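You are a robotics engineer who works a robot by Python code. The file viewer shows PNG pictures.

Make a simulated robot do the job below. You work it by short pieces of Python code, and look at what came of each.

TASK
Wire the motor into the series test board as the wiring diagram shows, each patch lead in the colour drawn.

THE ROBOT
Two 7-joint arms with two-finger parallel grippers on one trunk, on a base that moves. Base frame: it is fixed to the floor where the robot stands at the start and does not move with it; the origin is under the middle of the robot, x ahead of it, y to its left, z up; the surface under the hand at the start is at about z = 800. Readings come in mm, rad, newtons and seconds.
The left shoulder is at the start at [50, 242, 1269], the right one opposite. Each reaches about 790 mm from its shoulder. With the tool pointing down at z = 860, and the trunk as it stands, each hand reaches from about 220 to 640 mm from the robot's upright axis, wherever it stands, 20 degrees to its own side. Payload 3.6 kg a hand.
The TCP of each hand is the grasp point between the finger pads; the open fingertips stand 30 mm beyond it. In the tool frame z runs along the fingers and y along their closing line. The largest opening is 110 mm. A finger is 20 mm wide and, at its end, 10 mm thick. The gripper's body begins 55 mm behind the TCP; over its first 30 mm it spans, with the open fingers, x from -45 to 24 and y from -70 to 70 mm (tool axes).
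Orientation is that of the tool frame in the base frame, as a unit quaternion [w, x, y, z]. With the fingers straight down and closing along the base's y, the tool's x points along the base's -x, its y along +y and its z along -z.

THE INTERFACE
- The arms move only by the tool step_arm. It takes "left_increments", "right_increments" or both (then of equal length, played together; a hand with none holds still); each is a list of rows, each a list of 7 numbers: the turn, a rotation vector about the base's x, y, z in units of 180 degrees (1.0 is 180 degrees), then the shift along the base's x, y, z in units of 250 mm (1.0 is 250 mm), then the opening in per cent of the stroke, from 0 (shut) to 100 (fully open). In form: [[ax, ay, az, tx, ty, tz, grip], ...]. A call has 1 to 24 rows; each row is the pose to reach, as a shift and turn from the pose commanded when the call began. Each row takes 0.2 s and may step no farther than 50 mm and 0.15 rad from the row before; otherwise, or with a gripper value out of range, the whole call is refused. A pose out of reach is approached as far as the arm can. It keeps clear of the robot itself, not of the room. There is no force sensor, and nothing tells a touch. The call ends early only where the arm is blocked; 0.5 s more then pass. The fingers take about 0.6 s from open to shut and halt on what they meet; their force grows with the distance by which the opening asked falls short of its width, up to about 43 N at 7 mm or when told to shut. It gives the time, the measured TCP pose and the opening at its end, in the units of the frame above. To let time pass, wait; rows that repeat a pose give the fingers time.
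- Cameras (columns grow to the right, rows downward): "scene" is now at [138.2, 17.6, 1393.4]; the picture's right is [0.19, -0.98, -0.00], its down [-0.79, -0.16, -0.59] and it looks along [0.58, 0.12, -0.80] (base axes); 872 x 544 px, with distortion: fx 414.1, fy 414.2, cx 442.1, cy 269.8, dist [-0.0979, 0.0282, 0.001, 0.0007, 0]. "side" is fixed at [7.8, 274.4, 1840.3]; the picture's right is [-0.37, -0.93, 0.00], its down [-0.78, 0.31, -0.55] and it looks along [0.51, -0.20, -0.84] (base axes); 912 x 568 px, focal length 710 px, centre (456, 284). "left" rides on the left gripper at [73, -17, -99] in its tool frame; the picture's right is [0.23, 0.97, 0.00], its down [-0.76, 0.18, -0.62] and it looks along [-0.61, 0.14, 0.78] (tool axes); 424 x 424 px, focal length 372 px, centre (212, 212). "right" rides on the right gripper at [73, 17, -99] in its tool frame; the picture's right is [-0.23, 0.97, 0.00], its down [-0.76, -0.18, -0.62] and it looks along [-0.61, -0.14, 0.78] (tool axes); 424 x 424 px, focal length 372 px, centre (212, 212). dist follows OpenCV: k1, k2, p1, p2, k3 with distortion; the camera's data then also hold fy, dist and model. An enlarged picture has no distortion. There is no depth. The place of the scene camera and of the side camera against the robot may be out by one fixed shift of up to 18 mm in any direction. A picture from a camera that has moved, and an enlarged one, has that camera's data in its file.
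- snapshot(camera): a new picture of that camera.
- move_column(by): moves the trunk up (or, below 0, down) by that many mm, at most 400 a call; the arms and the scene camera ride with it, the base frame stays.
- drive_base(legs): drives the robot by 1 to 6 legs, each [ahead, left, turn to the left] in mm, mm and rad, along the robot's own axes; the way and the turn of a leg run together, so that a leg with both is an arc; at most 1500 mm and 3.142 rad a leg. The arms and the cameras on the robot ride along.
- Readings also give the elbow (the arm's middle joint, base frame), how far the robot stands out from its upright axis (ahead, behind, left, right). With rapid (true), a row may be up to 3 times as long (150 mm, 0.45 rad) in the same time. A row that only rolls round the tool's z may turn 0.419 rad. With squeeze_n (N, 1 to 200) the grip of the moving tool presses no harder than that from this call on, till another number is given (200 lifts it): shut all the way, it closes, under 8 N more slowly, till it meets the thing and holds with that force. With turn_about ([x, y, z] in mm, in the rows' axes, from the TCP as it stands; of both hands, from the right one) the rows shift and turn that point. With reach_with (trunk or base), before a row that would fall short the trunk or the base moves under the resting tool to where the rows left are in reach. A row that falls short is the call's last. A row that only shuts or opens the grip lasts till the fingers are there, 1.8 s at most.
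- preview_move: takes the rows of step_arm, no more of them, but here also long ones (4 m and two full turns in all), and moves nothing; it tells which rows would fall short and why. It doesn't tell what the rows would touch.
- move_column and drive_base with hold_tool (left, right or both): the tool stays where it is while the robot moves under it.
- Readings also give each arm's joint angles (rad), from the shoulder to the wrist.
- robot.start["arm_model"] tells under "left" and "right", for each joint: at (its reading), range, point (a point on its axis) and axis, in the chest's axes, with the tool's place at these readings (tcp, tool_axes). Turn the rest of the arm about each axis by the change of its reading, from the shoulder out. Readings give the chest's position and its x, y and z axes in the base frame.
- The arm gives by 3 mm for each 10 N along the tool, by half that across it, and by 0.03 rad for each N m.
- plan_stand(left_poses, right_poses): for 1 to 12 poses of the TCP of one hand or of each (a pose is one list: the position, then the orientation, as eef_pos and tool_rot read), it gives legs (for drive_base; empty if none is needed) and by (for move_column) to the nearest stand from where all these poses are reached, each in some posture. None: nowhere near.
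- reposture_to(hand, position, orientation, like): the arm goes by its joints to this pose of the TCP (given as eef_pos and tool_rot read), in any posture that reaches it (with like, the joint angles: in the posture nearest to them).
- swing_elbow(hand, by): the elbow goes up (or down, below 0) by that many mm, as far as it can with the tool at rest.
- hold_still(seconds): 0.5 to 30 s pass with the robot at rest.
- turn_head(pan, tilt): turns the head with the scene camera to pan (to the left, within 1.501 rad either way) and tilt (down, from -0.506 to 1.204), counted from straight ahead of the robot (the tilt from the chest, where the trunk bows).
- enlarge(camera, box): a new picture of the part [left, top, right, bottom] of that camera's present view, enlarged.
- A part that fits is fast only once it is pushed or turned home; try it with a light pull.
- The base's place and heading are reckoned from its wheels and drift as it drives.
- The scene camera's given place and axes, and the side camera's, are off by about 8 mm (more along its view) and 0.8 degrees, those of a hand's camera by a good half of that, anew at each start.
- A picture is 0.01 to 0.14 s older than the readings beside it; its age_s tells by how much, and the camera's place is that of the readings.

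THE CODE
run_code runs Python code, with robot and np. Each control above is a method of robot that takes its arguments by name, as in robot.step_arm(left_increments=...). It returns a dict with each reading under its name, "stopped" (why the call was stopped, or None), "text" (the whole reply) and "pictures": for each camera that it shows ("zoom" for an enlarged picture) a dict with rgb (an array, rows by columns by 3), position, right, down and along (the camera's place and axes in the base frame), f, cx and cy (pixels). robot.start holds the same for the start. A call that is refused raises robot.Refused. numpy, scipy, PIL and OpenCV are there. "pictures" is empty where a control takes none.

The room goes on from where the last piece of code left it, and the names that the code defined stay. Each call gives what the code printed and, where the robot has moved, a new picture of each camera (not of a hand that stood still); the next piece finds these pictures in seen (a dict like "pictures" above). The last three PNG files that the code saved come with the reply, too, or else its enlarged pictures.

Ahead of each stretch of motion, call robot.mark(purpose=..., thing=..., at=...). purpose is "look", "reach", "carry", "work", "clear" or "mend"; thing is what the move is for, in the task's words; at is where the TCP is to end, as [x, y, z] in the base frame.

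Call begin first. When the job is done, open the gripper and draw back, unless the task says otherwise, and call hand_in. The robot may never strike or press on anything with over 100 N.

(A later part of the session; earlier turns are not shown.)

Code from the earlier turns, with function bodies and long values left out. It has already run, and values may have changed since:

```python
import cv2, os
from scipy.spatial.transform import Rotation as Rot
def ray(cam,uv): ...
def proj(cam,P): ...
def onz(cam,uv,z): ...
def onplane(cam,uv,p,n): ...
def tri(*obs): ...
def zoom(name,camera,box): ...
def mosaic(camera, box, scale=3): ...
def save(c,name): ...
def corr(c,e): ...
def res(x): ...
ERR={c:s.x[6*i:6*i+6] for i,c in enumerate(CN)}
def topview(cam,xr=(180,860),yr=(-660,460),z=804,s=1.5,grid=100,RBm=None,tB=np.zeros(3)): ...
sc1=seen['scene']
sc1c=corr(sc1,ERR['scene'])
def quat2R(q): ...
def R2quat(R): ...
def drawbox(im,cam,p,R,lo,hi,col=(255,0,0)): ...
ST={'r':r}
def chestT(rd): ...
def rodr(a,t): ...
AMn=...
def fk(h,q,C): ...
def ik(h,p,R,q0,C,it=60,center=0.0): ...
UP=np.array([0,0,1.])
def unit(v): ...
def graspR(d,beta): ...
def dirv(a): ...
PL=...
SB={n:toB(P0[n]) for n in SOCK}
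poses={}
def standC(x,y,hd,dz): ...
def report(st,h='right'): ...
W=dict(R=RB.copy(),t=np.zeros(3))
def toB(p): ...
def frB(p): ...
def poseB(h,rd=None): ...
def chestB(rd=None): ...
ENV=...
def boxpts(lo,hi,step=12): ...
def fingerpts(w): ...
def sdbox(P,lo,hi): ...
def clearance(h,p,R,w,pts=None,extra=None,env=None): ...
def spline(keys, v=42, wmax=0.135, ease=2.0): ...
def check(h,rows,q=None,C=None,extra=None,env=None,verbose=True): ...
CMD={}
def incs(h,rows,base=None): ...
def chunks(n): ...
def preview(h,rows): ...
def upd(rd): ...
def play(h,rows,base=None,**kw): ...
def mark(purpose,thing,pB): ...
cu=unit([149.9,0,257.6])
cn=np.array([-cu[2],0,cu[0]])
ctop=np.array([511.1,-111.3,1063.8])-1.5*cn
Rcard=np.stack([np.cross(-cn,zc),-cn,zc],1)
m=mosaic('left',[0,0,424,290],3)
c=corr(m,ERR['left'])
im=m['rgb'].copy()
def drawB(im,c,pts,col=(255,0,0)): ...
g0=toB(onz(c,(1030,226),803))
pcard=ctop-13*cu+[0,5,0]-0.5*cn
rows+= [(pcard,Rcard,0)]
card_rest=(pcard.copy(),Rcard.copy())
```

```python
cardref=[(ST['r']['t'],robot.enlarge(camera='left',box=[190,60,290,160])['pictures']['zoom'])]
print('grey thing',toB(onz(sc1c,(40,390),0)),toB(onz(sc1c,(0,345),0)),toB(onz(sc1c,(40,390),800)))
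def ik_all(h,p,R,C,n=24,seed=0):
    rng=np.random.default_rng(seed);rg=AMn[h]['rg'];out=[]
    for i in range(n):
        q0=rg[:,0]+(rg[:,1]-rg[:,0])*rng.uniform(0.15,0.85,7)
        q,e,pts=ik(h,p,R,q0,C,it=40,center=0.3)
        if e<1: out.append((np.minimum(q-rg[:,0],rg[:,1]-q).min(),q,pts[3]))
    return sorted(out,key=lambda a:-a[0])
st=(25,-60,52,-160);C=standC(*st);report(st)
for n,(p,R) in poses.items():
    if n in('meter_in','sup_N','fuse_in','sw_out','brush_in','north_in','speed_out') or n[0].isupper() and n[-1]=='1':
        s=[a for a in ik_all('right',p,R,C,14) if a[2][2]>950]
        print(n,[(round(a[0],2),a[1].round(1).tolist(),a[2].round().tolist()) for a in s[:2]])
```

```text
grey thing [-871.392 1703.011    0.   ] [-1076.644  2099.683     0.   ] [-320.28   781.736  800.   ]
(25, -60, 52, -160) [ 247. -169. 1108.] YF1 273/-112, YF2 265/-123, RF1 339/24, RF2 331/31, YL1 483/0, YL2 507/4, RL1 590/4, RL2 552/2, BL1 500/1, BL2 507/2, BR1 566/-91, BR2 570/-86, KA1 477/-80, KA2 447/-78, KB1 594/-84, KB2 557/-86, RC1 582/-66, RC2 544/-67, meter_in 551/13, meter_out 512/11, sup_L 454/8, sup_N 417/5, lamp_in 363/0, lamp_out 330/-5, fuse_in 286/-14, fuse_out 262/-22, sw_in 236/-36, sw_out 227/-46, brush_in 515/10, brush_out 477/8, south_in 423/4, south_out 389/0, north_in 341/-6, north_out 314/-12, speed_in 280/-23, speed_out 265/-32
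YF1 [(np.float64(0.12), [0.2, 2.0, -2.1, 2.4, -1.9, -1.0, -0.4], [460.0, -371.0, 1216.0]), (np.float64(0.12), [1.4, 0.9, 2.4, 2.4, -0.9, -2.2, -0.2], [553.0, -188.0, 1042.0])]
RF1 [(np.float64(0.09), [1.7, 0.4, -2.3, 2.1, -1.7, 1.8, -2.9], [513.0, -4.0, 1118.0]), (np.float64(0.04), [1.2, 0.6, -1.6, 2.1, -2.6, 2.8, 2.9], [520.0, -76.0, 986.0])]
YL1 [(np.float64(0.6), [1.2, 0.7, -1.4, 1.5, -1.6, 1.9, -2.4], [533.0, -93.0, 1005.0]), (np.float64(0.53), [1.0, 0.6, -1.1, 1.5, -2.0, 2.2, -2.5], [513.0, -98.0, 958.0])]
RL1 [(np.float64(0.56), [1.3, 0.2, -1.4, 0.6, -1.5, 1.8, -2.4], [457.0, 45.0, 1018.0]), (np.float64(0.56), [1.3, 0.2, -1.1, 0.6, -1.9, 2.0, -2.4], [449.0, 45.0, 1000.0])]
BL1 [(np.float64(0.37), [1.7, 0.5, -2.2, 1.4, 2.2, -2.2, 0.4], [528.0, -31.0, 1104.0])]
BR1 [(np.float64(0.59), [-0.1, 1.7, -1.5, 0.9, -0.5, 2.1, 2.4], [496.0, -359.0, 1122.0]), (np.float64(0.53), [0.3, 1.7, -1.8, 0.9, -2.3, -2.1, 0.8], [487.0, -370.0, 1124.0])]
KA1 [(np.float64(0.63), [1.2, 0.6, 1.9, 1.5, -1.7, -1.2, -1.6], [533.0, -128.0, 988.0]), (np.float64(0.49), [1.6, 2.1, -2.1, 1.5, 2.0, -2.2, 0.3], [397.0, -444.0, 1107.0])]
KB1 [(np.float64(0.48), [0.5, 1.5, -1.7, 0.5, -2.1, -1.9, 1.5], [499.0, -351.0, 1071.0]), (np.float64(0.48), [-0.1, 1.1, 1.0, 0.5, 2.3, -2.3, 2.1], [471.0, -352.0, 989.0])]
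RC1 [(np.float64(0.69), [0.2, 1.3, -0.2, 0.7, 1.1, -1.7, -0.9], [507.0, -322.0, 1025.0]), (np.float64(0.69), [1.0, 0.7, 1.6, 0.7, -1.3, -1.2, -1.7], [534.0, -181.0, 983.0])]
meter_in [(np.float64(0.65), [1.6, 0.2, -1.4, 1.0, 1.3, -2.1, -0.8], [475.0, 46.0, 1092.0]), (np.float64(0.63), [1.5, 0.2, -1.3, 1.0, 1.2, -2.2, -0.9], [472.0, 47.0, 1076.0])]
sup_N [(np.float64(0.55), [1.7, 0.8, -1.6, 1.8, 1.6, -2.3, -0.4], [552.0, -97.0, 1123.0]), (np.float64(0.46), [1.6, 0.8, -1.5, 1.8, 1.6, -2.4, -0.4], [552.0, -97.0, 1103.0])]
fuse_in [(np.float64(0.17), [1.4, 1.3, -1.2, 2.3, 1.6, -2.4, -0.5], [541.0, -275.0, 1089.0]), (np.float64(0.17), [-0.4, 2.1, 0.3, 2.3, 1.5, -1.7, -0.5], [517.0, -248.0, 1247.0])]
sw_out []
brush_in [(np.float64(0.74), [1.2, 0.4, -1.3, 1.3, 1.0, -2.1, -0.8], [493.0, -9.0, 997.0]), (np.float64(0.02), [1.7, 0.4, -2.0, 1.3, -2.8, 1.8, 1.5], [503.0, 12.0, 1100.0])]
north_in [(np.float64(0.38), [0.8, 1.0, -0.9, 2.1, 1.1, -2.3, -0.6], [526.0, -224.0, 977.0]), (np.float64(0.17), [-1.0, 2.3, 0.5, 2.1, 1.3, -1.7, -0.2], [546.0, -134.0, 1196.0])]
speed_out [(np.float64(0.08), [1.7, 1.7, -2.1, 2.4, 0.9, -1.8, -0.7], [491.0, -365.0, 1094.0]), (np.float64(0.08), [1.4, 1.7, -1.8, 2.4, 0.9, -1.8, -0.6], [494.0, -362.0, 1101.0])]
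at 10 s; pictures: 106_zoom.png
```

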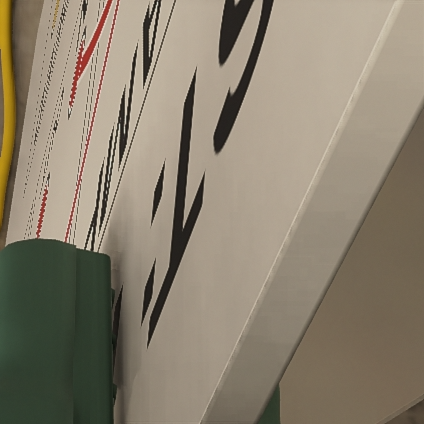

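```python
def eulR(yaw,beta=50,roll=0): return Rot.from_euler('zx',[0,roll],degrees=True).as_matrix()@np.eye(3) if False else Rot.from_euler('z',yaw,degrees=True).as_matrix()@Rot.from_euler('x',roll,degrees=True).as_matrix()@graspR([1,0,0],beta)
def track(h,q,C,seq):
    rg=AMn[h]['rg'];m=np.full(7,9.);em=0;zmin=1e9;cl=1e9
    for p,R in seq:
        q,e,pts=ik(h,p,R,q,C,it=25);em=max(em,e);m=np.minimum(m,np.minimum(q-rg[:,0],rg[:,1]-q));zmin=min(zmin,pts[3][2])
    return q,em,m,zmin,pts
def lin(p0,y0,p1,y1,n=14,lift=60):
    return [(p0+(p1-p0)*s+UP*lift*np.sin(np.pi*s),eulR(y0+(y1-y0)*s)) for s in np.linspace(0,1,n+1)[1:]]
def explore(st,sock,picks,socks):
    C=standC(*st);p0,R0=poses[sock];p0=p0-[50,0,0]
    sol=[a for a in ik_all('right',p0,R0,C,30) if a[2][2]>1000 and a[1][2]<0 and a[1][0]>0.6]
    for sg in(-1,1):
        s=[a for a in sol if np.sign(a[1][5])==sg]
        if not s: print('no',sg);continue
        q0=s[0][1];print('branch',sg,q0.round(2),s[0][2].round())
        for n in picks+socks:
            y=PL[n][2] if n in PL else 0
            for yy in ([y,y-360*np.sign(y)] if abs(y)>110 else [y]):
                q,e,m,z,pts=track('right',q0,C,lin(p0,0,poses[n][0],yy))
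                print('   ',n,yy,'err %.0f'%e,'minmargin %.2f j%d'%(m.min(),m.argmin()+1),q.round(1),pts[3].round(),'zmin %d'%z)
explore((-10,150,25,-130),'north_in',['BL1','YL1','YF1','RF1','RL1'],['brush_in','speed_out','sw_out','lamp_out'])
explore((25,-80,52,-160),'south_in',['BR1','KA1','KB1','RC1'],['brush_in','meter_in','north_out','fuse_in'])
```

```text
branch -1 [ 0.92  1.06 -1.23  2.15  0.78 -1.76 -1.03] [ 373. -223. 1026.]
    BL1 -55 err 0 minmargin 0.21 j6 [ 1.1  0.5 -1.3  1.3  1.4 -2.6  0. ] [413. -49. 988.] zmin 987
    YL1 195 err 303 minmargin 0.02 j5 [ 0.9  0.5 -0.9  1.4  2.8 -2.8 -3. ] [384. -64. 945.] zmin 847
    YL1 -165 err 74 minmargin 0.02 j5 [ 1.4  0.6 -1.7  1.4  2.8 -2.1  1.7] [ 439.  -65. 1052.] zmin 988
    YF1 95 err 0 minmargin 0.07 j4 [ 1.1  2.  -2.   1.8 -0.7  1.2 -2.7] [ 175. -356. 1183.] zmin 1051
    RF1 -87 err 0 minmargin 0.02 j6 [ 1.4  0.7 -2.   2.3  2.6 -2.8  1.7] [ 431. -120. 1054.] zmin 1003
    RL1 172 err 339 minmargin 0.02 j6 [ 1.1 -0.2 -0.4  0.5  2.8 -2.8 -3. ] [358. 127. 999.] zmin 860
    RL1 -188 err 1773 minmargin 0.02 j4 [-1.1  2.3  1.   2.1  2.2 -1.   2.1] [ 430. -141. 1205.] zmin 970
    brush_in 0 err 0 minmargin 0.37 j4 [ 1.2  0.3 -1.3  1.4  0.8 -1.8 -1.1] [ 416.   -4. 1000.] zmin 1000
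    speed_out 0 err 0 minmargin 0.30 j4 [ 0.9  1.5 -1.2  2.   0.6 -1.1 -1.3] [ 312. -307. 1104.] zmin 1037
    sw_out 0 err 0 minmargin 0.25 j4 [ 1.   1.7 -1.1  2.1  1.1 -1.  -1.7] [ 259. -336. 1162.] zmin 1042
    lamp_out 0 err 0 minmargin 0.32 j4 [ 1.2  1.  -1.1  2.1  1.1 -1.9 -1.2] [ 400. -204. 1065.] zmin 1034
no 1
branch -1 [ 1.42  0.66 -1.63  1.81  1.44 -2.34 -0.24] [ 538.  -91. 1045.]
    BR1 134 err 129 minmargin 0.02 j4 [ 1.9  2.1 -2.2  1.  -1.8  2.4 -3. ] [ 398. -458. 1053.] zmin 1050
    BR1 -226 err 239 minmargin 0.02 j3 [ 2.   2.1 -2.2  1.   2.8 -2.5  1.7] [ 396. -458. 1048.] zmin 1048
    KA1 -128 err 258 minmargin 0.02 j3 [ 2.   2.2 -2.2  1.6  2.1 -2.8  0.6] [ 369. -468. 1036.] zmin 1035
    KA1 232 err 292 minmargin 0.02 j7 [ 0.   1.9 -1.3  1.6 -1.7  1.4 -3. ] [ 495. -364. 1186.] zmin 1050
    KB1 90 err 0 minmargin 0.16 j4 [ 0.1  1.6 -1.2  0.7 -0.2  1.7 -2.8] [ 499. -374. 1092.] zmin 1050
    RC1 -83 err 0 minmargin 0.35 j6 [ 1.3  1.4 -1.9  0.8  1.6 -1.5 -0.7] [ 526. -328. 1075.] zmin 1055
    brush_in 0 err 0 minmargin 0.51 j6 [ 1.4  0.4 -1.6  1.2  1.2 -2.  -0.7] [ 492.   -5. 1042.] zmin 1042
    meter_in 0 err 0 minmargin 0.47 j6 [ 1.6  0.2 -1.5  0.9  1.3 -2.  -0.9] [ 455.   46. 1101.] zmin 1055
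    north_out 0 err 0 minmargin 0.32 j4 [ 1.3  1.2 -1.6  2.2  1.2 -2.1 -0.4] [ 550. -254. 1063.] zmin 1053
    fuse_in 0 err 0 minmargin 0.21 j4 [ 1.6  1.3 -1.5  2.3  1.6 -2.4 -0.5] [ 549. -274. 1104.] zmin 1057
branch 1 [ 1.97  0.44 -2.39  1.81 -2.66  1.74  1.89] [ 511.  -35. 1179.]
    BR1 134 err 136 minmargin 0.02 j3 [ 1.7  2.  -2.3  1.  -1.4  2.2 -3. ] [ 416. -452. 1084.] zmin 941
    BR1 -226 err 0 minmargin 0.02 j6 [ 2.2  2.2 -2.1  1.  -2.5  2.8  2.6] [ 387. -453. 1016.] zmin 1015
    KA1 -128 err 74 minmargin 0.02 j3 [ 1.6  2.  -2.1  1.6 -2.7  2.2  1.9] [ 400. -462. 1104.] zmin 1103
    KA1 232 err 292 minmargin 0.02 j3 [ 0.   1.9 -1.3  1.6 -1.7  1.4 -3. ] [ 495. -364. 1186.] zmin 936
    KB1 90 err 99 minmargin 0.02 j3 [ 2.6  1.9 -2.4  0.7 -1.5  1.9 -2.5] [ 456. -404. 1018.] zmin 962
    RC1 -83 err 152 minmargin 0.02 j3 [ 0.6  1.4 -1.   0.8 -2.7  1.6  1.4] [ 518. -337. 1056.] zmin 1056
    brush_in 0 err 0 minmargin 0.20 j3 [ 1.8  0.2 -2.2  1.2 -2.5  1.6  1.6] [ 476.   23. 1129.] zmin 1129
    meter_in 0 err 0 minmargin 0.21 j3 [ 1.9  0.1 -2.2  0.9 -2.4  1.7  1.2] [ 439.   52. 1166.] zmin 1166
    north_out 0 err 56 minmargin 0.02 j3 [ 2.2  0.9 -2.5  2.2 -2.8  1.7  1.9] [ 551. -189. 1184.] zmin 1183
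    fuse_in 0 err 1 minmargin 0.02 j3 [ 2.5  1.1 -2.5  2.3 -2.8  1.9  1.4] [ 534. -260. 1211.] zmin 1194
at 10 s; pictures: none, as the robot has not moved
```

```python
def rotv(a,t):
    return Rot.from_rotvec(np.asarray(t)[:,None]*a).as_matrix()
def ang(a,u,v):
    u=u-(u@a)[...,None]*a;v=v-(v@a)[...,None]*a
    return np.arctan2(np.cross(u,v)@a,(u*v).sum(-1))
def three(a1,a2,a3,Rm,sg):
    # Rm = R(a1,t1)R(a2,t2)R(a3,t3)
    v=Rm@a3;d=a1@a2;al=(d*(a2@a3)-v@a1)/(d*d-1);be=(d*(v@a1)-a2@a3)/(d*d-1);cr=np.cross(a1,a2)
    g2=(1-al**2-be**2-2*al*be*d)/(cr@cr);ok=g2>=0
    z=al[:,None]*a1+be[:,None]*a2+sg*np.sqrt(np.clip(g2,0,None))[:,None]*cr
    t2=ang(a2,np.broadcast_to(a3,z.shape),z);t1=ang(a1,z,v)
    R3=np.transpose(rotv(a1,t1)@rotv(a2,t2),(0,2,1))@Rm;u=unit(np.cross(a3,a2))
    return np.stack([t1,t2,ang(a3,np.broadcast_to(u,z.shape),R3@u)],1),ok
def ika(h,p,R,C,n=48):
    m=AMn[h];ax=m['ax'];S_=m['pt'][1];E_=m['pt'][3];W_=m['pt'][5];rg=m['rg']
    Rt=C[:3,:3].T@R@m['R'].T;w=C[:3,:3].T@(p-C[:3,3])-Rt@(m['tcp']-W_);D=np.linalg.norm(w-S_)
    t=np.linspace(rg[3,0]+0.25,rg[3,1],60)-m['at'][3];dd=np.linalg.norm(rotv(ax[3],t)@(W_-E_)+E_-S_,axis=1)
    if D>dd[0] or D<dd[-1]: return np.zeros((0,7)),np.zeros((0,3)),np.zeros(0)
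    t4=np.interp(D,dd[::-1],t[::-1]);R4=rodr(ax[3],t4);w0=unit(R4@(W_-E_)+E_-S_);w1=unit(w-S_)
    cr=np.cross(w0,w1);R0=rodr(unit(cr),np.arctan2(np.linalg.norm(cr),w0@w1))
    Rs=rotv(w1,np.linspace(0,2*np.pi,n,endpoint=False))@R0;el=(Rs@(E_-S_)+S_)@C[:3,:3].T+C[:3,3]
    Rw=np.transpose(Rs@R4,(0,2,1))@Rt;Q=[];EL=[]
    for s1 in(1,-1):
        a,ok1=three(ax[0],ax[1],ax[2],Rs,s1)
        for s2 in(1,-1):
            b,ok2=three(ax[4],ax[5],ax[6],Rw,s2)
            q=np.hstack([a,np.full((n,1),t4),b])+m['at'];q=(q-rg.mean(1)+np.pi)%(2*np.pi)-np.pi+rg.mean(1)
            ok=ok1&ok2&(q>rg[:,0]).all(1)&(q<rg[:,1]).all(1);Q.append(q[ok]);EL.append(el[ok])
    Q=np.vstack(Q);return Q,np.vstack(EL),np.minimum(Q-rg[:,0],rg[:,1]-Q).min(1)
def gpose(tip,yaw,beta,back=37,depth=4.8,roll=0):
    b=np.radians(beta);lx=30*np.sin(b)-10*np.cos(b);lz=30*np.cos(b)+10*np.sin(b)
    f=lx+depth*(1/np.tan(b)-np.tan(b))/2;R=eulR(yaw,beta,roll)
    Ry=Rot.from_euler('z',yaw,degrees=True).as_matrix()@Rot.from_euler('x',roll,degrees=True).as_matrix()
    return np.array(tip,float)+Ry@np.array([-back-f,0,lz-depth]),R
def gp(n,beta):
    if n in PL: return gpose([PL[n][0],PL[n][1],806.2],PL[n][2],beta)
    return gpose(SB[n]+[16,0,0],0,beta)
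def good(n,beta,C,mm=0.2):
    Q,E,M=ika('right',*gp(n,beta),C);k=(E[:,2]>965)&(Q[:,2]<0.3)&(Q[:,0]>-0.3)&(M>mm)&(E[:,1]>-500)&((E[:,0]<545)|(E[:,1]<-260))
    return Q[k],E[k],M[k]
def summary(st,names_,beta=45):
    C=standC(*st);print(st,(C[:3,:3]@AMn['right']['pt'][1]+C[:3,3]).round())
    for n in names_:
        Q,E,M=good(n,beta,C,0.1);s=n.ljust(10)
        for sg in(-1,1):
            k=np.sign(Q[:,5])==sg
            if k.any(): i=np.where(k)[0][M[k].argmax()];s+=' | m%.2f %s z%d-%d'%(M[i],Q[i].round(1).tolist(),E[k,2].min(),E[k,2].max())
            else: s+=' | -'.ljust(58)
        print(s)
Q,E,M=ika('right',*gp('YL1',45),standC(0,200,20,-50));print(fk('right',Q[0],standC(0,200,20,-50))[0],gp('YL1',45)[0])
LA=['BL1','YL1','YF1','RF1','RL1','brush_in','north_in','speed_out','sw_out','lamp_out']
summary((0,200,20,-50),LA);summary((20,260,15,0),LA)
LM=['BR1','KA1','KB1','RC1','south_in','brush_in','meter_in','north_out','fuse_in']
summary((25,-80,52,-160),LM);summary((40,-130,50,-80),LM)
```

```text
[385.345 153.22  829.645] [385.4   153.237 829.684]
(0, 200, 20, -50) [ 131.  -10. 1218.]
BL1        | m0.86 [1.2, 0.5, -1.7, 1.2, 1.3, -2.0, -0.2] z966-1169 | m0.65 [0.7, 0.3, -0.7, 1.2, 2.2, 2.2, 1.0] z966-1169
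YL1        | m0.37 [1.0, 0.5, -1.3, 1.4, 2.5, -2.3, 1.8] z1007-1150 | m0.13 [1.4, 0.5, -2.0, 1.4, -1.6, 1.7, -2.9] z1097-1166
YF1        | m0.16 [2.5, 2.4, -2.4, 1.5, 2.4, -2.0, 1.8] z1042-1231 | m0.16 [2.5, 2.4, -2.4, 1.5, -2.1, 2.0, -2.6] z1042-1216
RF1        | m0.36 [1.3, 0.8, -2.1, 2.2, 1.9, -2.3, 1.2] z1089-1150 | m0.11 [1.4, 0.7, -2.3, 2.2, -2.7, 2.2, 2.8] z1131-1131
RL1        | m0.45 [1.1, 0.1, -1.3, 0.7, 2.4, -2.1, 1.8] z1015-1090 | m0.31 [1.3, 0.1, -1.8, 0.7, -1.5, 1.8, -2.7] z1032-1132
brush_in   | m0.75 [1.2, 0.3, -1.6, 1.4, 0.8, -1.5, -1.1] z967-1210 | m0.45 [0.7, 0.0, -0.6, 1.4, 2.4, 1.6, 0.5] z967-1210
north_in   | m0.72 [1.3, 1.0, -1.8, 1.8, 0.7, -1.2, -1.1] z965-1210 | -                                                      
speed_out  | m0.73 [0.7, 1.3, -1.2, 1.8, 0.6, -0.9, -1.5] z965-1208 | -                                                      
sw_out     | m0.60 [-0.3, 1.4, 0.2, 1.9, 1.1, -1.1, -2.0] z1069-1291 | m0.26 [0.1, 1.7, -0.4, 1.9, -2.6, 0.8, 1.0] z1096-1291
lamp_out   | m0.53 [1.7, 1.0, -1.9, 2.0, 1.0, -1.4, -1.1] z977-1266 | m0.21 [0.5, 0.5, -0.2, 2.0, 2.7, 2.0, 0.0] z977-995
(20, 260, 15, 0) [ 132.   40. 1268.]
BL1        | m0.86 [1.0, 0.5, -1.5, 1.2, 1.0, -1.9, -0.3] z991-1182 | m0.63 [0.6, 0.2, -0.6, 1.2, 2.2, 1.9, 1.1] z991-1182
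YL1        | m0.53 [0.8, 0.5, -1.3, 1.3, 2.3, -2.3, 1.6] z1036-1192 | -                                                      
YF1        | m0.16 [1.0, 1.4, -2.3, 1.1, -2.7, -1.4, 0.7] z1213-1213 | -                                                      
RF1        | m0.47 [1.1, 0.8, -2.1, 2.0, 1.6, -2.3, 1.0] z969-1162 | m0.38 [-0.3, 0.1, -0.2, 2.0, 1.5, 2.5, 0.8] z969-1096
RL1        | m0.48 [1.0, 0.1, -1.4, 0.7, 2.4, -1.9, 1.6] z1039-1121 | m0.25 [1.2, 0.1, -1.8, 0.7, -1.6, 1.8, -2.7] z1039-1154
brush_in   | m0.77 [1.1, 0.4, -1.6, 1.4, 0.7, -1.4, -1.1] z987-1227 | m0.41 [0.5, 0.1, -0.6, 1.4, 2.5, 1.4, 0.5] z987-1039
north_in   | m0.82 [1.1, 1.0, -1.7, 1.7, 0.5, -1.1, -1.2] z966-1221 | -                                                      
speed_out  | m0.91 [0.5, 1.2, -1.0, 1.6, 0.5, -0.7, -1.7] z994-1233 | -                                                      
sw_out     | m0.74 [-0.1, 1.4, -0.1, 1.8, 1.0, -0.8, -2.1] z1083-1259 | m0.30 [-0.1, 1.4, -0.1, 1.8, -2.6, 0.8, 0.6] z1083-1259
lamp_out   | m0.56 [1.5, 1.1, -1.9, 2.0, 0.8, -1.2, -1.2] z975-1288 | m0.34 [0.4, 0.0, 0.2, 2.0, 2.5, 1.7, -0.5] z975-998
(25, -80, 52, -160) [ 247. -189. 1108.]
BR1        | m0.48 [-0.1, 1.8, -1.5, 1.1, -2.4, -1.8, 0.6] z1157-1162 | m0.41 [-0.1, 1.8, -1.5, 1.1, -0.4, 1.8, 2.6] z1013-1162
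KA1        | m0.58 [0.6, 2.0, -1.6, 1.6, 2.1, -1.5, 0.0] z1035-1214 | m0.58 [0.6, 2.0, -1.6, 1.6, -1.9, 1.5, 2.3] z1105-1214
KB1        | m0.57 [-0.1, 1.7, -1.1, 0.8, -2.3, -1.6, 1.3] z976-1117 | m0.42 [1.2, 1.7, -2.1, 0.8, -0.5, 1.6, -2.6] z976-1117
RC1        | m0.73 [0.2, 1.2, 0.0, 0.8, 1.0, -1.8, -0.9] z992-1084 | m0.43 [1.1, 1.5, -1.6, 0.8, -2.4, 1.5, 1.5] z1055-1084
south_in   | m0.72 [1.3, 0.7, -1.5, 1.7, 1.3, -2.1, -0.6] z983-1179 | m0.22 [1.9, 0.6, -2.3, 1.7, -2.6, 1.6, 1.7] z983-1179
brush_in   | m0.76 [1.5, 0.4, -1.6, 1.1, 1.3, -1.9, -0.8] z967-1158 | m0.36 [1.1, 0.2, -0.9, 1.1, 2.5, 2.1, 0.7] z967-1158
meter_in   | m0.55 [1.7, 0.1, -1.5, 0.8, 1.4, -1.9, -1.0] z1029-1185 | m0.43 [1.4, 0.0, -0.8, 0.8, 2.4, 2.1, 0.5] z1029-1185
north_out  | m0.34 [1.1, 1.2, -1.3, 2.2, 1.3, -2.1, -0.6] z983-1045 | m0.17 [0.7, 1.1, -0.8, 2.2, 2.7, 2.3, 0.8] z983-983
fuse_in    | m0.25 [2.1, 1.3, -2.0, 2.3, 1.7, -2.1, -0.6] z1048-1181 | m0.11 [1.0, 1.2, -0.8, 2.3, 2.7, 2.6, 0.5] z1048-1048
(40, -130, 50, -80) [ 258. -247. 1188.]
BR1        | m0.24 [2.4, 2.3, -2.3, 1.2, 2.6, -2.4, 1.8] z1009-1200 | -                                                      
KA1        | m0.81 [0.5, 1.8, -1.5, 1.6, 2.0, -1.5, 0.2] z1169-1223 | m0.52 [1.0, 1.8, -1.9, 1.6, -2.1, 1.6, 2.5] z1169-1223
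KB1        | m0.24 [0.8, 1.5, -1.8, 0.9, -2.6, -1.3, 1.3] z1152-1152 | m0.47 [-0.2, 1.5, -0.7, 0.9, -0.4, 1.3, -2.5] z1145-1152
RC1        | m0.69 [0.4, 1.1, -0.4, 0.7, 1.0, -1.7, -0.8] z1017-1132 | m0.60 [1.2, 1.2, -1.9, 0.7, -2.3, 1.4, 1.7] z1017-1132
south_in   | m0.85 [1.3, 0.5, -1.6, 1.3, 1.1, -1.9, -0.6] z969-1196 | m0.58 [0.8, 0.2, -0.7, 1.3, 2.3, 2.0, 0.7] z969-1196
brush_in   | m0.29 [1.3, -0.1, -1.6, 0.3, 1.0, -1.4, -1.1] z1074-1108 | m0.28 [1.4, -0.1, -1.9, 0.3, -2.6, 1.4, 1.3] z1074-1108
meter_in   | -                                                       | -                                                      
north_out  | m0.59 [1.0, 0.9, -1.3, 1.9, 1.0, -2.1, -0.6] z983-1057 | m0.41 [0.6, 0.7, -0.8, 1.9, 2.5, 2.2, 0.8] z983-1031
fuse_in    | m0.40 [1.8, 1.0, -2.0, 2.1, 1.5, -2.0, -0.4] z1021-1203 | m0.25 [1.0, 1.0, -1.0, 2.1, 2.6, 2.5, 0.7] z1021-1078
at 10 s; pictures: none, as the robot has not moved
```

```python
im=cv2.resize(sc1['rgb'][140:460,0:300],None,fx=3.5,fy=3.5,interpolation=cv2.INTER_CUBIC);im=(255*(im/255.)**0.6).astype(np.uint8);save(im,'aisle')
for uv in [(0,345),(20,365),(45,387),(0,410),(150,345)]:
    print(uv,[toB(onz(sc1c,uv,z)).round().tolist() for z in(0,450,800)])
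```

```text
(0, 345) [[-1077.0, 2100.0, 0.0], [-701.0, 1455.0, 450.0], [-409.0, 953.0, 800.0]]
(20, 365) [[-971.0, 1907.0, 0.0], [-629.0, 1324.0, 450.0], [-363.0, 870.0, 800.0]]
(45, 387) [[-854.0, 1710.0, 0.0], [-550.0, 1189.0, 450.0], [-313.0, 785.0, 800.0]]
(0, 410) [[-1002.0, 1674.0, 0.0], [-650.0, 1165.0, 450.0], [-377.0, 769.0, 800.0]]
(150, 345) [[-439.0, 1727.0, 0.0], [-267.0, 1201.0, 450.0], [-133.0, 792.0, 800.0]]
at 10 s; pictures: aisle.png
```

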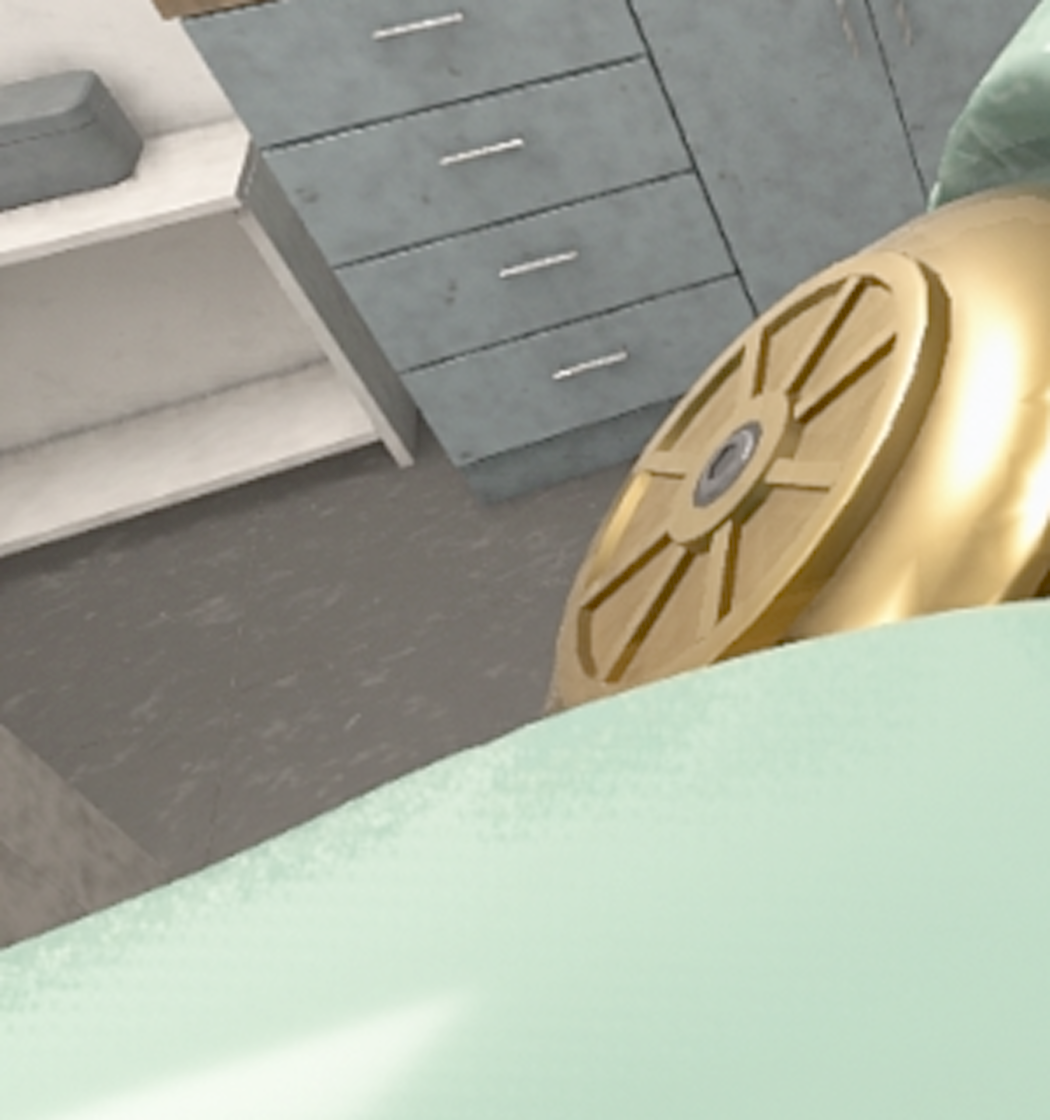

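```python
cp=[np.array([361.2,y,806.2])+cu*s for y in np.linspace(-321,98,15) for s in np.linspace(0,298,12)]+[np.array([x,y,801]) for y in np.linspace(-321,98,15) for x in np.linspace(361,553,7)]
CARDT=(np.array(cp)-card_rest[0])@card_rest[1]
def segdist(P,a,b):
    t=np.clip((P-a)@(b-a)/((b-a)@(b-a)),0,1);return np.linalg.norm(P-a-t[:,None]*(b-a),axis=1).min()
def cardself(rows,q=None,C=None):
    q=np.array(ST['r']['left_joint angles'] if q is None else q);C=chestB() if C is None else C;out=[]
    for p,R,g in rows:
        q,e,pts=ik('left',p,R,q,C);P=CARDT@R.T+p
        Pc=(P-C[:3,3])@C[:3,:3]
        out.append([segdist(P,pts[1],pts[3])-65,segdist(P,pts[3],pts[5])-55,sdbox(Pc,(-130,-200,-500),(170,200,300)).min()])
    return np.array(out).min(0).round()
def Rz(a): return Rot.from_euler('z',a,degrees=True).as_matrix()
b0=np.degrees(np.arctan2(pcard[1],pcard[0]))
def ck(b,rad,z,dy=0): return (rad*dirv(b)+[0,0,z],Rz(b-b0+dy)@Rcard,0)
keys=[CMD['left'],(pcard+[-5,5,90],Rcard,0),ck(3,500,1265,-4),ck(28,505,1305,-6),ck(54,575,1305,-4)]
rows=spline(keys,v=40,wmax=0.1,ease=3)
q=check('left',rows,extra=CARDT);print(cardself(rows),preview('left',rows))
pr,Rr=poseB('right');print(pr,min(np.linalg.norm((CARDT@R.T+p)[:,None]-(fingerpts(110)@Rr.T+pr),axis=2).min() for p,R,g in rows))
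```

```text
22 rows; ik err 243.3 q end [ 0.93  2.3  -0.7   1.59  2.84 -1.9   0.18] margin [0.02 0.27 0.24 0.76 0.02 0.5  2.12] elbow [  38.  492. 1413.] 
   {'body': (57.5, 'fuse', 0), 'cam': (116.5, 'fuse', 0), 'finger': (105.2, 'switch', 0), 'load': (16.8, 'table', 0), 'upper': (181.7, 'armature', 3), 'fore': (65.2, 'lamp', 0)}
[ -0. -25.  81.] left hand would fall short: row 9, 10, 11, 12, 13, 14, 15, 16, 17, 18, 19, 20, 21, 22 (row 9: joint 5 at its end (1 is at the shoulder); short by 24.0 mm and 0.035 rad; another posture of the arm reaches the last pose; with reach_with the robot looks for a place from which the rows are in reach)
[ 362.518 -240.86  1298.   ] 124.46195440952049
at 10 s; pictures: scene, side
```

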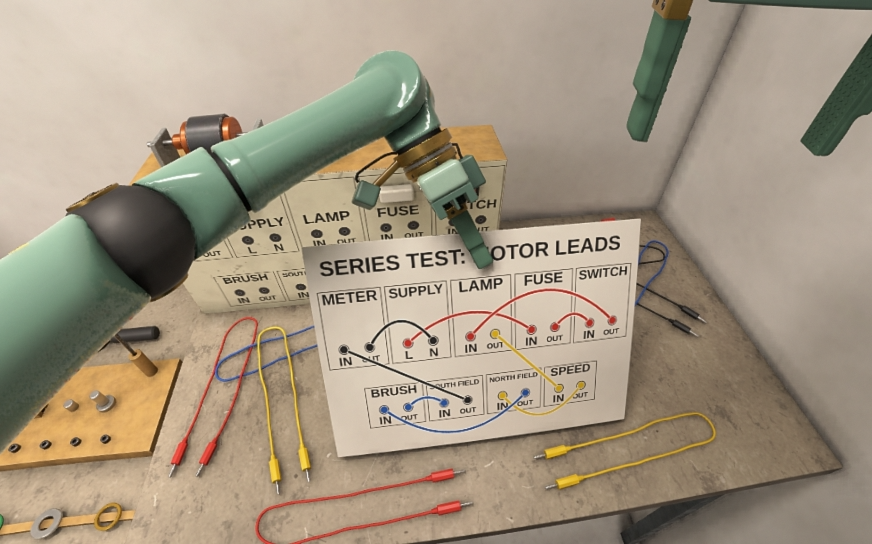

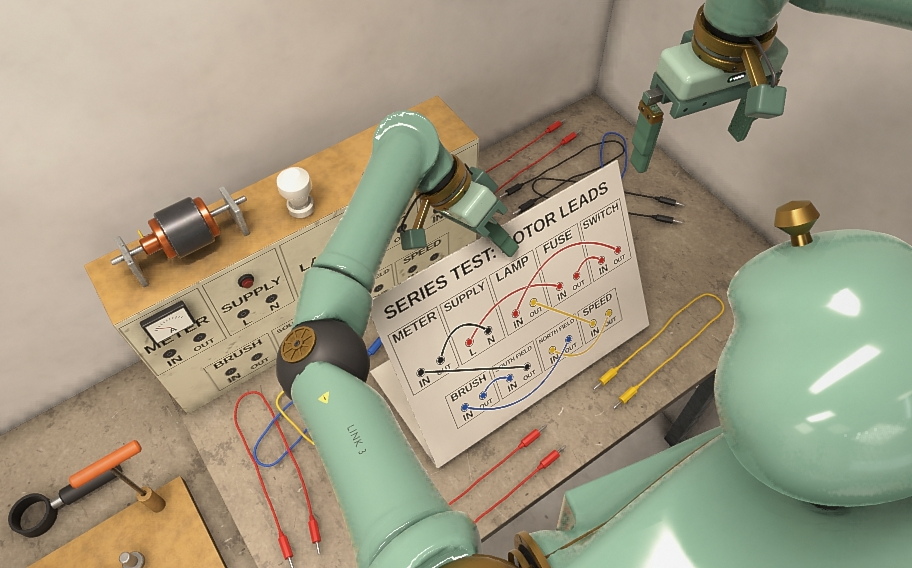

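```python
def Ry(a): return Rot.from_euler('y',a,degrees=True).as_matrix()
def ck2(p,yaw,tilt): return (np.array(p,float),Rz(yaw)@Ry(-tilt)@Rcard,0)
for tilt in(30,45,60):
  for z in(1230,1290):
    keys=[CMD['left'],ck2(pcard+[-15,5,80],0,3),ck2((420,-10,z-40),8,tilt*0.5),ck2((345,200,z),25,tilt*0.9),ck2((325,440,z),45,tilt)]
    rows=spline(keys,v=40,wmax=0.1,ease=3)
    print(tilt,z);q=check('left',rows[2:],extra=CARDT);print(cardself(rows),preview('left',rows)[:150],(CARDT@rows[-1][1].T+rows[-1][0]).min(0).round(),(CARDT@rows[-1][1].T+rows[-1][0]).max(0).round())
```

```text
30 1230
18 rows; ik err 0.0 q end [ 1.74  2.18 -1.12  2.12  2.73 -2.04  0.18] margin [1.23 0.38 1.4  0.06 0.12 0.82 2.19] elbow [  14.  523. 1267.] 
   {'body': (100.5, 'fuse', 0), 'cam': (135.1, 'lamp', 0), 'finger': (140.5, 'switch', 0), 'load': (0.3, 'thandle', 17), 'upper': (181.1, 'armature', 0), 'fore': (99.8, 'lamp', 0)}
[29. 39. 93.] every row is in reach [178. 286. 940.] [ 594.  702. 1243.]
30 1290
19 rows; ik err 33.6 q end [ 1.31  2.27 -0.78  2.    2.84 -1.92  0.02] margin [0.18 0.3  0.67 0.19 0.02 0.84 2.09] elbow [   2.  507. 1350.] 
   {'body': (98.7, 'fuse', 0), 'cam': (134.8, 'lamp', 0), 'finger': (139.5, 'switch', 0), 'load': (41.0, 'thandle', 18), 'upper': (181.2, 'armature', 0), 'fore': (98.5, 'lamp', 0)}
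[ 6. 13. 89.] left hand would fall short: row 14, 15, 16, 17, 18, 19, 20, 21 (row 14: joint 5 at its end (1 is at the shoulder); short by 16.0 mm and 0.017 rad; ano [ 178.  286. 1000.] [ 594.  702. 1303.]
45 1230
19 rows; ik err 54.7 q end [ 1.93  2.23 -1.17  2.28  2.52 -2.02  0.16] margin [1.03 0.33 1.38 0.02 0.31 0.84 2.12] elbow [   5.  518. 1232.] 
   {'body': (98.3, 'fuse', 0), 'cam': (133.9, 'lamp', 0), 'finger': (139.0, 'switch', 0), 'load': (-10.0, 'thandle', 18), 'upper': (181.0, 'armature', 1), 'fore': (97.8, 'lamp', 0)}
[ 27.  43. 104.] left hand would fall short: row 12, 13, 14, 15, 16, 17, 18, 19 (row 12: joint 4 at its end (1 is at the shoulder); short by 11.0 mm and 0.017 rad; ano [177. 284. 950.] [ 625.  733. 1242.]
45 1290
19 rows; ik err 0.1 q end [ 2.02  2.05 -1.01  2.16  2.82 -2.41  0.51] margin [0.74 0.52 1.37 0.07 0.02 0.45 2.07] elbow [  57.  531. 1239.] 
   {'body': (98.6, 'fuse', 0), 'cam': (134.7, 'lamp', 0), 'finger': (139.5, 'switch', 0), 'load': (11.9, 'thandle', 18), 'upper': (181.2, 'armature', 0), 'fore': (98.2, 'lamp', 0)}
[  3.  -7. 100.] every row is in reach [ 177.  284. 1010.] [ 625.  733. 1302.]
60 1230
20 rows; ik err 139.0 q end [ 2.1   2.3  -1.23  2.44  2.29 -1.97  0.09] margin [0.87 0.26 1.34 0.02 0.37 0.89 2.03] elbow [  -5.  507. 1196.] 
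   {'body': (100.5, 'fuse', 0), 'cam': (135.1, 'lamp', 0), 'finger': (140.6, 'switch', 0), 'load': (-12.3, 'thandle', 17), 'upper': (181.0, 'armature', 1), 'fore': (99.6, 'lamp', 0)}
[ 28.  47. 102.] left hand would fall short: row 12, 13, 14, 15, 16, 17, 18, 19, 20, 21, 22 (row 12: joint 4 at its end (1 is at the shoulder); short by 14.0 mm and 0. [175. 282. 979.] [ 647.  754. 1240.]
60 1290
20 rows; ik err 41.6 q end [ 2.35  2.06 -1.18  2.33  2.71 -2.54  0.55] margin [0.62 0.51 1.39 0.02 0.11 0.32 2.01] elbow [  75.  527. 1199.] 
   {'body': (98.3, 'fuse', 0), 'cam': (134.5, 'lamp', 0), 'finger': (139.3, 'switch', 0), 'load': (12.6, 'armature', 13), 'upper': (181.2, 'armature', 0), 'fore': (97.9, 'lamp', 0)}
[-0. -8. 98.] left hand would fall short: row 14, 15, 16, 17, 18 (row 14: joint 4 at its end (1 is at the shoulder); short by 21.0 mm and 0.035 rad; another posture [ 175.  282. 1039.] [ 647.  754. 1300.]
at 10 s; pictures: scene, side
```

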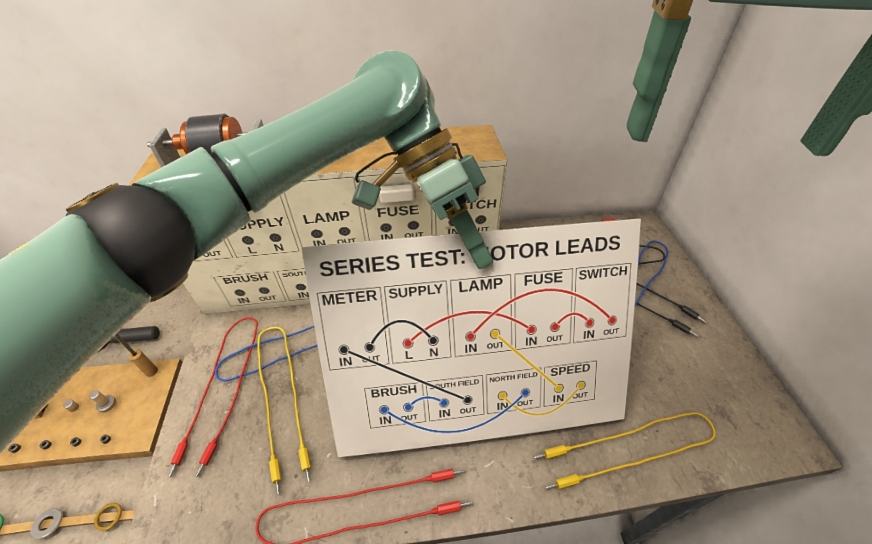

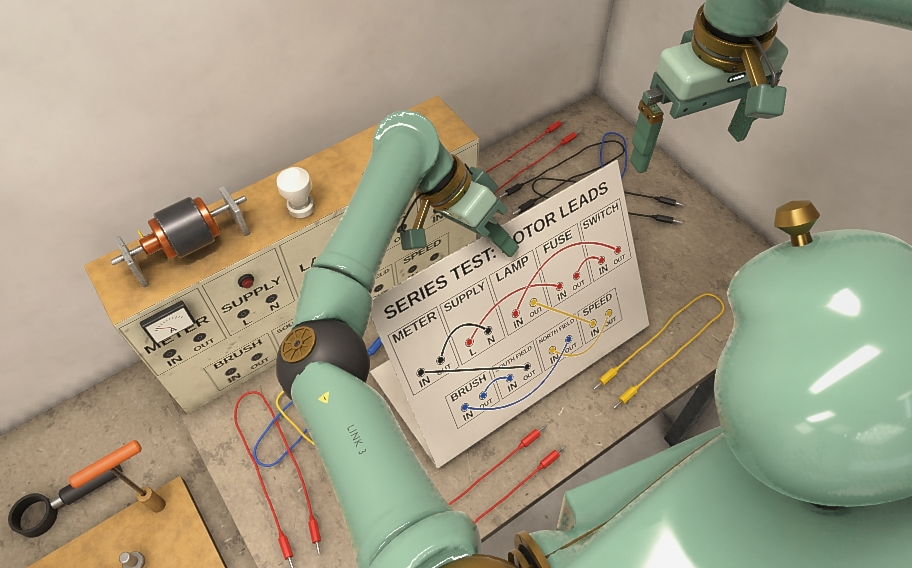

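```python
for tilt,z,yaw,x in[(20,1200,10,385),(25,1215,15,380),(15,1190,10,395)]:
    keys=[CMD['left'],ck2(pcard+[-12,8,75],0,2),ck2((440,30,z-20),3,tilt*0.5),ck2((x+15,220,z),yaw*0.6,tilt*0.9),ck2((x,410,z),yaw,tilt)]
    rows=spline(keys,v=40,wmax=0.1,ease=3)
    print(tilt,z);q=check('left',rows[2:],extra=CARDT);P=CARDT@rows[-1][1].T+rows[-1][0];print(cardself(rows),preview('left',rows)[:150],P.min(0).round(),P.max(0).round())
    print([min((round(sdbox(P@Rz(30*s).T+np.array([20,250,0])*s,*bx).min()),n) for n,bx in ENV.items()) for s in(0,.25,.5,.75,1)])
```

```text
20 1200
17 rows; ik err 51.9 q end [ 1.05  1.93 -0.83  1.82  2.84 -2.02 -0.42] margin [1.51 0.64 1.41 0.4  0.02 0.84 2.46] elbow [ 116.  529. 1334.] 
   {'body': (95.6, 'fuse', 0), 'cam': (131.0, 'lamp', 0), 'finger': (137.0, 'switch', 0), 'load': (-8.8, 'thandle', 15), 'upper': (180.9, 'armature', 1), 'fore': (94.0, 'lamp', 0)}
[ 72.  32. 118.] left hand would fall short: row 16, 17, 18, 19 (row 16: joint 5 at its end (1 is at the shoulder); short by 39.0 mm and 0.017 rad; another posture of  [298. 189. 915.] [ 550.  634. 1213.]
[(-9, 'thandle'), (-43, 'vise'), (-25, 'vise'), (-20, 'vise'), (-16, 'vise')]
25 1215
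17 rows; ik err 17.8 q end [ 1.24  1.96 -0.92  1.9   2.84 -1.98 -0.35] margin [1.47 0.6  1.41 0.34 0.02 0.88 2.44] elbow [  95.  531. 1324.] 
   {'body': (95.8, 'fuse', 0), 'cam': (131.2, 'lamp', 0), 'finger': (137.2, 'switch', 0), 'load': (-5.7, 'vise', 16), 'upper': (180.9, 'armature', 1), 'fore': (94.2, 'lamp', 0)}
[ 68.  30. 129.] left hand would fall short: row 17, 18, 19 (row 17: joint 5 at its end (1 is at the shoulder); short by 12.0 mm and 0.017 rad; another posture of the  [300. 195. 927.] [ 579.  646. 1228.]
[(-6, 'vise'), (-25, 'vise'), (-22, 'vise'), (-22, 'vise'), (-22, 'vise')]
15 1190
16 rows; ik err 79.1 q end [ 0.87  1.88 -0.72  1.74  2.84 -2.07 -0.4 ] margin [1.42 0.68 1.4  0.47 0.02 0.79 2.47] elbow [ 138.  527. 1338.] 
   {'body': (99.8, 'fuse', 0), 'cam': (132.9, 'lamp', 0), 'finger': (140.1, 'switch', 0), 'load': (0.4, 'thandle', 14), 'upper': (181.0, 'armature', 1), 'fore': (97.3, 'lamp', 0)}
[ 72.  32. 107.] left hand would fall short: row 13, 14, 15, 16, 17, 18 (row 13: joint 5 at its end (1 is at the shoulder); short by 8.0 mm and 0.0 rad; another postur [284. 185. 910.] [ 541.  630. 1203.]
[(1, 'thandle'), (-35, 'vise'), (-17, 'vise'), (-13, 'vise'), (-9, 'vise')]
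at 10 s; pictures: scene, side
```

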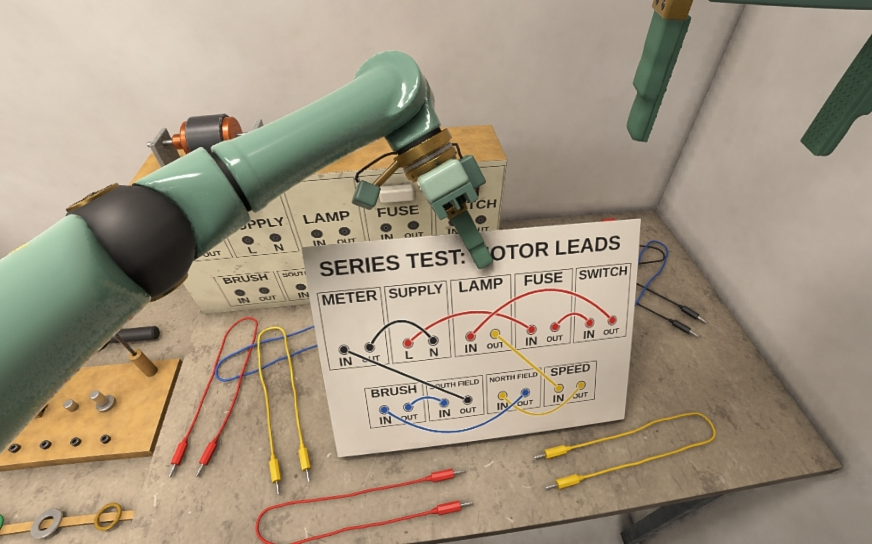

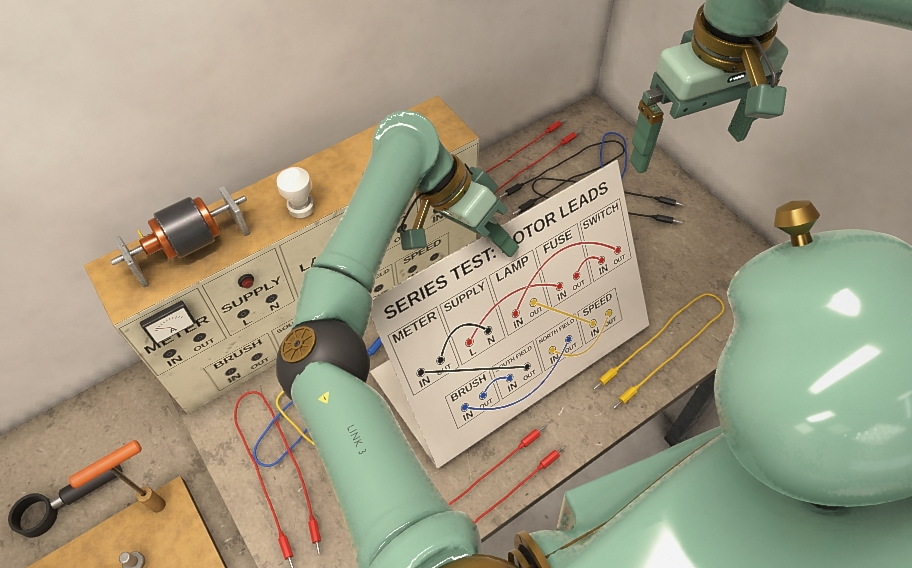

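```python
DZ=170;Cup=chestB();Cup[2,3]+=DZ
for tilt,z,pe,yaw in[(25,1190,(320,560),62),(25,1170,(300,590),68),(30,1180,(280,600),75)]:
    keys=[CMD['left'],ck2((455,20,1120),8,tilt*0.35),ck2((405,220,z-10),28,tilt*0.8),ck2((375,410,z),yaw*0.78,tilt),ck2(pe+(z,),yaw,tilt)]
    rows=spline(keys,v=42,wmax=0.12,ease=3);rowsu=[(p+[0,0,DZ],R,g) for p,R,g in rows]
    print(tilt,z);q=check('left',rowsu,C=Cup,extra=CARDT);P=CARDT@rowsu[-1][1].T+rowsu[-1][0];print(cardself(rows),preview('left',rows)[:150],P.min(0).round(),P.max(0).round())
    PA=P@Rz(30).T+[20,250,-DZ]
    print([min((round(sdbox(P@Rz(30*s).T+np.array([20,250,0])*s,*bx).min()),n) for n,bx in ENV.items()) for s in(0,.25,.5,.75,1)],PA.min(0).round(),PA.max(0).round())
```

```text
25 1190
21 rows; ik err 0.0 q end [ 1.5   2.28 -1.25  1.76  2.62 -1.79 -0.15] margin [1.47 0.28 1.32 0.25 0.24 0.96 2.48] elbow [ -10.  512. 1476.] 
   {'body': (159.2, 'lamp', 1), 'cam': (179.0, 'lamp', 0), 'finger': (199.5, 'board', 0), 'load': (17.5, 'armature', 13), 'upper': (242.2, 'armature', 1), 'fore': (182.6, 'lamp', 0)}
[ 84.  56. 115.] every row is in reach [ 127.  435. 1072.] [ 579.  787. 1373.]
[(73, 'thandle'), (59, 'vise'), (42, 'vise'), (75, 'vise'), (144, 'vise')] [-192.  860.  902.] [ 233. 1051. 1203.]
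25 1170
21 rows; ik err 0.1 q end [ 1.48  2.34 -1.33  1.72  2.58 -1.69 -0.23] margin [1.49 0.22 1.24 0.23 0.28 0.96 2.51] elbow [ -25.  505. 1480.] 
   {'body': (159.9, 'lamp', 1), 'cam': (179.4, 'lamp', 0), 'finger': (199.9, 'board', 0), 'load': (14.8, 'armature', 12), 'upper': (242.4, 'armature', 0), 'fore': (183.0, 'lamp', 0)}
[ 93.  56. 115.] every row is in reach [ 100.  484. 1052.] [ 555.  804. 1353.]
[(61, 'thandle'), (28, 'vise'), (25, 'vise'), (91, 'vise'), (170, 'vise')] [-238.  855.  882.] [ 201. 1088. 1183.]
30 1180
22 rows; ik err 0.0 q end [ 1.55  2.43 -1.3   1.8   2.46 -1.67 -0.13] margin [1.42 0.14 1.26 0.18 0.4  0.96 2.49] elbow [ -51.  493. 1469.] 
   {'body': (159.9, 'lamp', 1), 'cam': (179.2, 'lamp', 0), 'finger': (199.6, 'board', 0), 'load': (1.2, 'armature', 12), 'upper': (242.4, 'armature', 0), 'fore': (182.9, 'lamp', 0)}
[ 90.  58. 126.] every row is in reach [  82.  542. 1060.] [ 530.  813. 1363.]
[(59, 'vise'), (30, 'vise'), (43, 'vise'), (117, 'vise'), (202, 'vise')] [-278.  854.  890.] [ 171. 1125. 1193.]
at 10 s; pictures: scene, side
```

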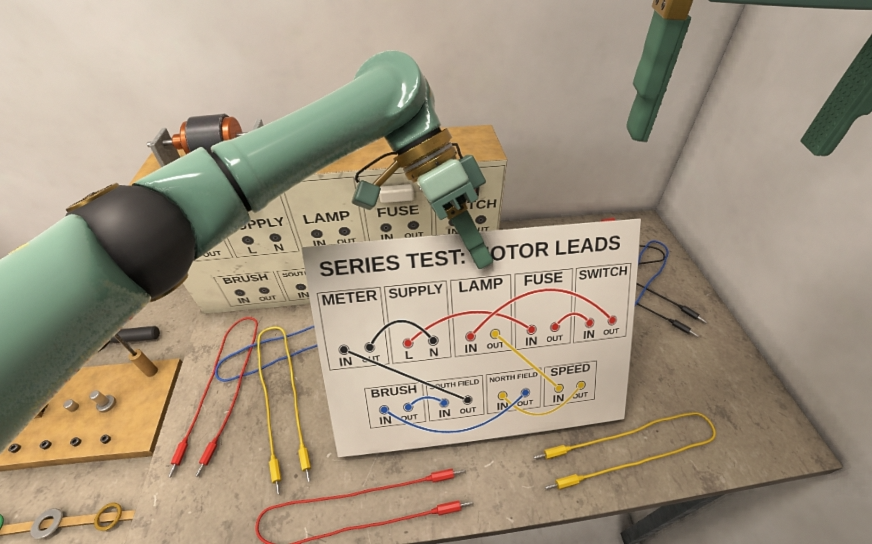

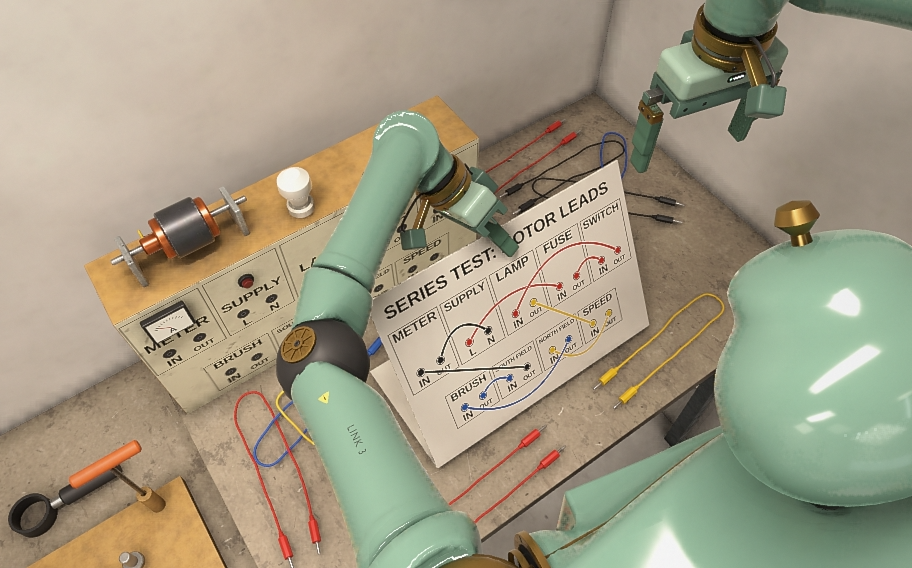

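```python
mark('carry','wiring diagram card',pcard+[0,0,230])
rd=upd(robot.move_column(by=220));print(rd['text']);print(poseB('left'))
p,R=poseB('left');z=1405;tilt=20;yaw=66
keys=[(p,R,0),ck2((450,20,1340),8,tilt*0.35),ck2((395,220,z-10),28,tilt*0.8),ck2((362,410,z),yaw*0.75,tilt),ck2((305,580,z),yaw,tilt+3)]
rows=spline(keys,v=42,wmax=0.12,ease=3)
q=check('left',rows,extra=CARDT);print(cardself(rows),preview('left',rows)[:200])
```

```text
t: 13.1
left_eef_pos: [517.1, 14.4, 1281.1]
left_tool_rot: [0.005, 0.541, 0.775, -0.328]
left_width: 2.5
left_joint angles: [1.265, 0.079, -0.979, 0.768, 2.339, -2.105, 0.147]
left_elbow: [325.9, 243.0, 1410.6]
right_eef_pos: [410.9, -150.3, 1516.0]
right_tool_rot: [-0.001, 0.0, 1.0, 0.0]
right_width: 110.1
right_joint angles: [2.243, 0.562, -1.784, 1.635, -1.716, 2.091, -2.806]
right_elbow: [245.9, -383.8, 1656.4]
trunk travel left (down, up): [-603.0, 160.0]
robot x, y, heading: [2.4, 4.2, 0.003]
stands out: [642.0, 270.0, 321.0, 454.0]
chest position: [3.8, -0.2, 1489.4]
chest axes: [[1.0, 0.0, -0.0076], [0.0, 1.0, 0.0001], [0.0076, -0.0001, 1.0]]
head pan, tilt: [0.099, 0.799]
(array([ 506.336, -105.94 , 1281.1  ]), array([[-0.21 ,  0.865, -0.456],
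       [ 0.908, -0.   , -0.419],
       [-0.362, -0.503, -0.785]]))
21 rows; ik err 0.1 q end [ 1.19  2.28 -1.24  1.69  2.68 -1.6  -0.28] margin [1.72 0.28 1.33 0.34 0.18 0.76 2.39] elbow [ -24.  515. 1567.] 
   {'body': (190.5, 'lamp', 0), 'cam': (212.3, 'lamp', 0), 'finger': (232.9, 'lamp', 0), 'load': (43.4, 'armature', 13), 'upper': (288.2, 'armature', 2), 'fore': (194.0, 'backwall', 0)}
[70. 31. 95.] every row is in reach
at 13 s; pictures: scene, right, left, side
```

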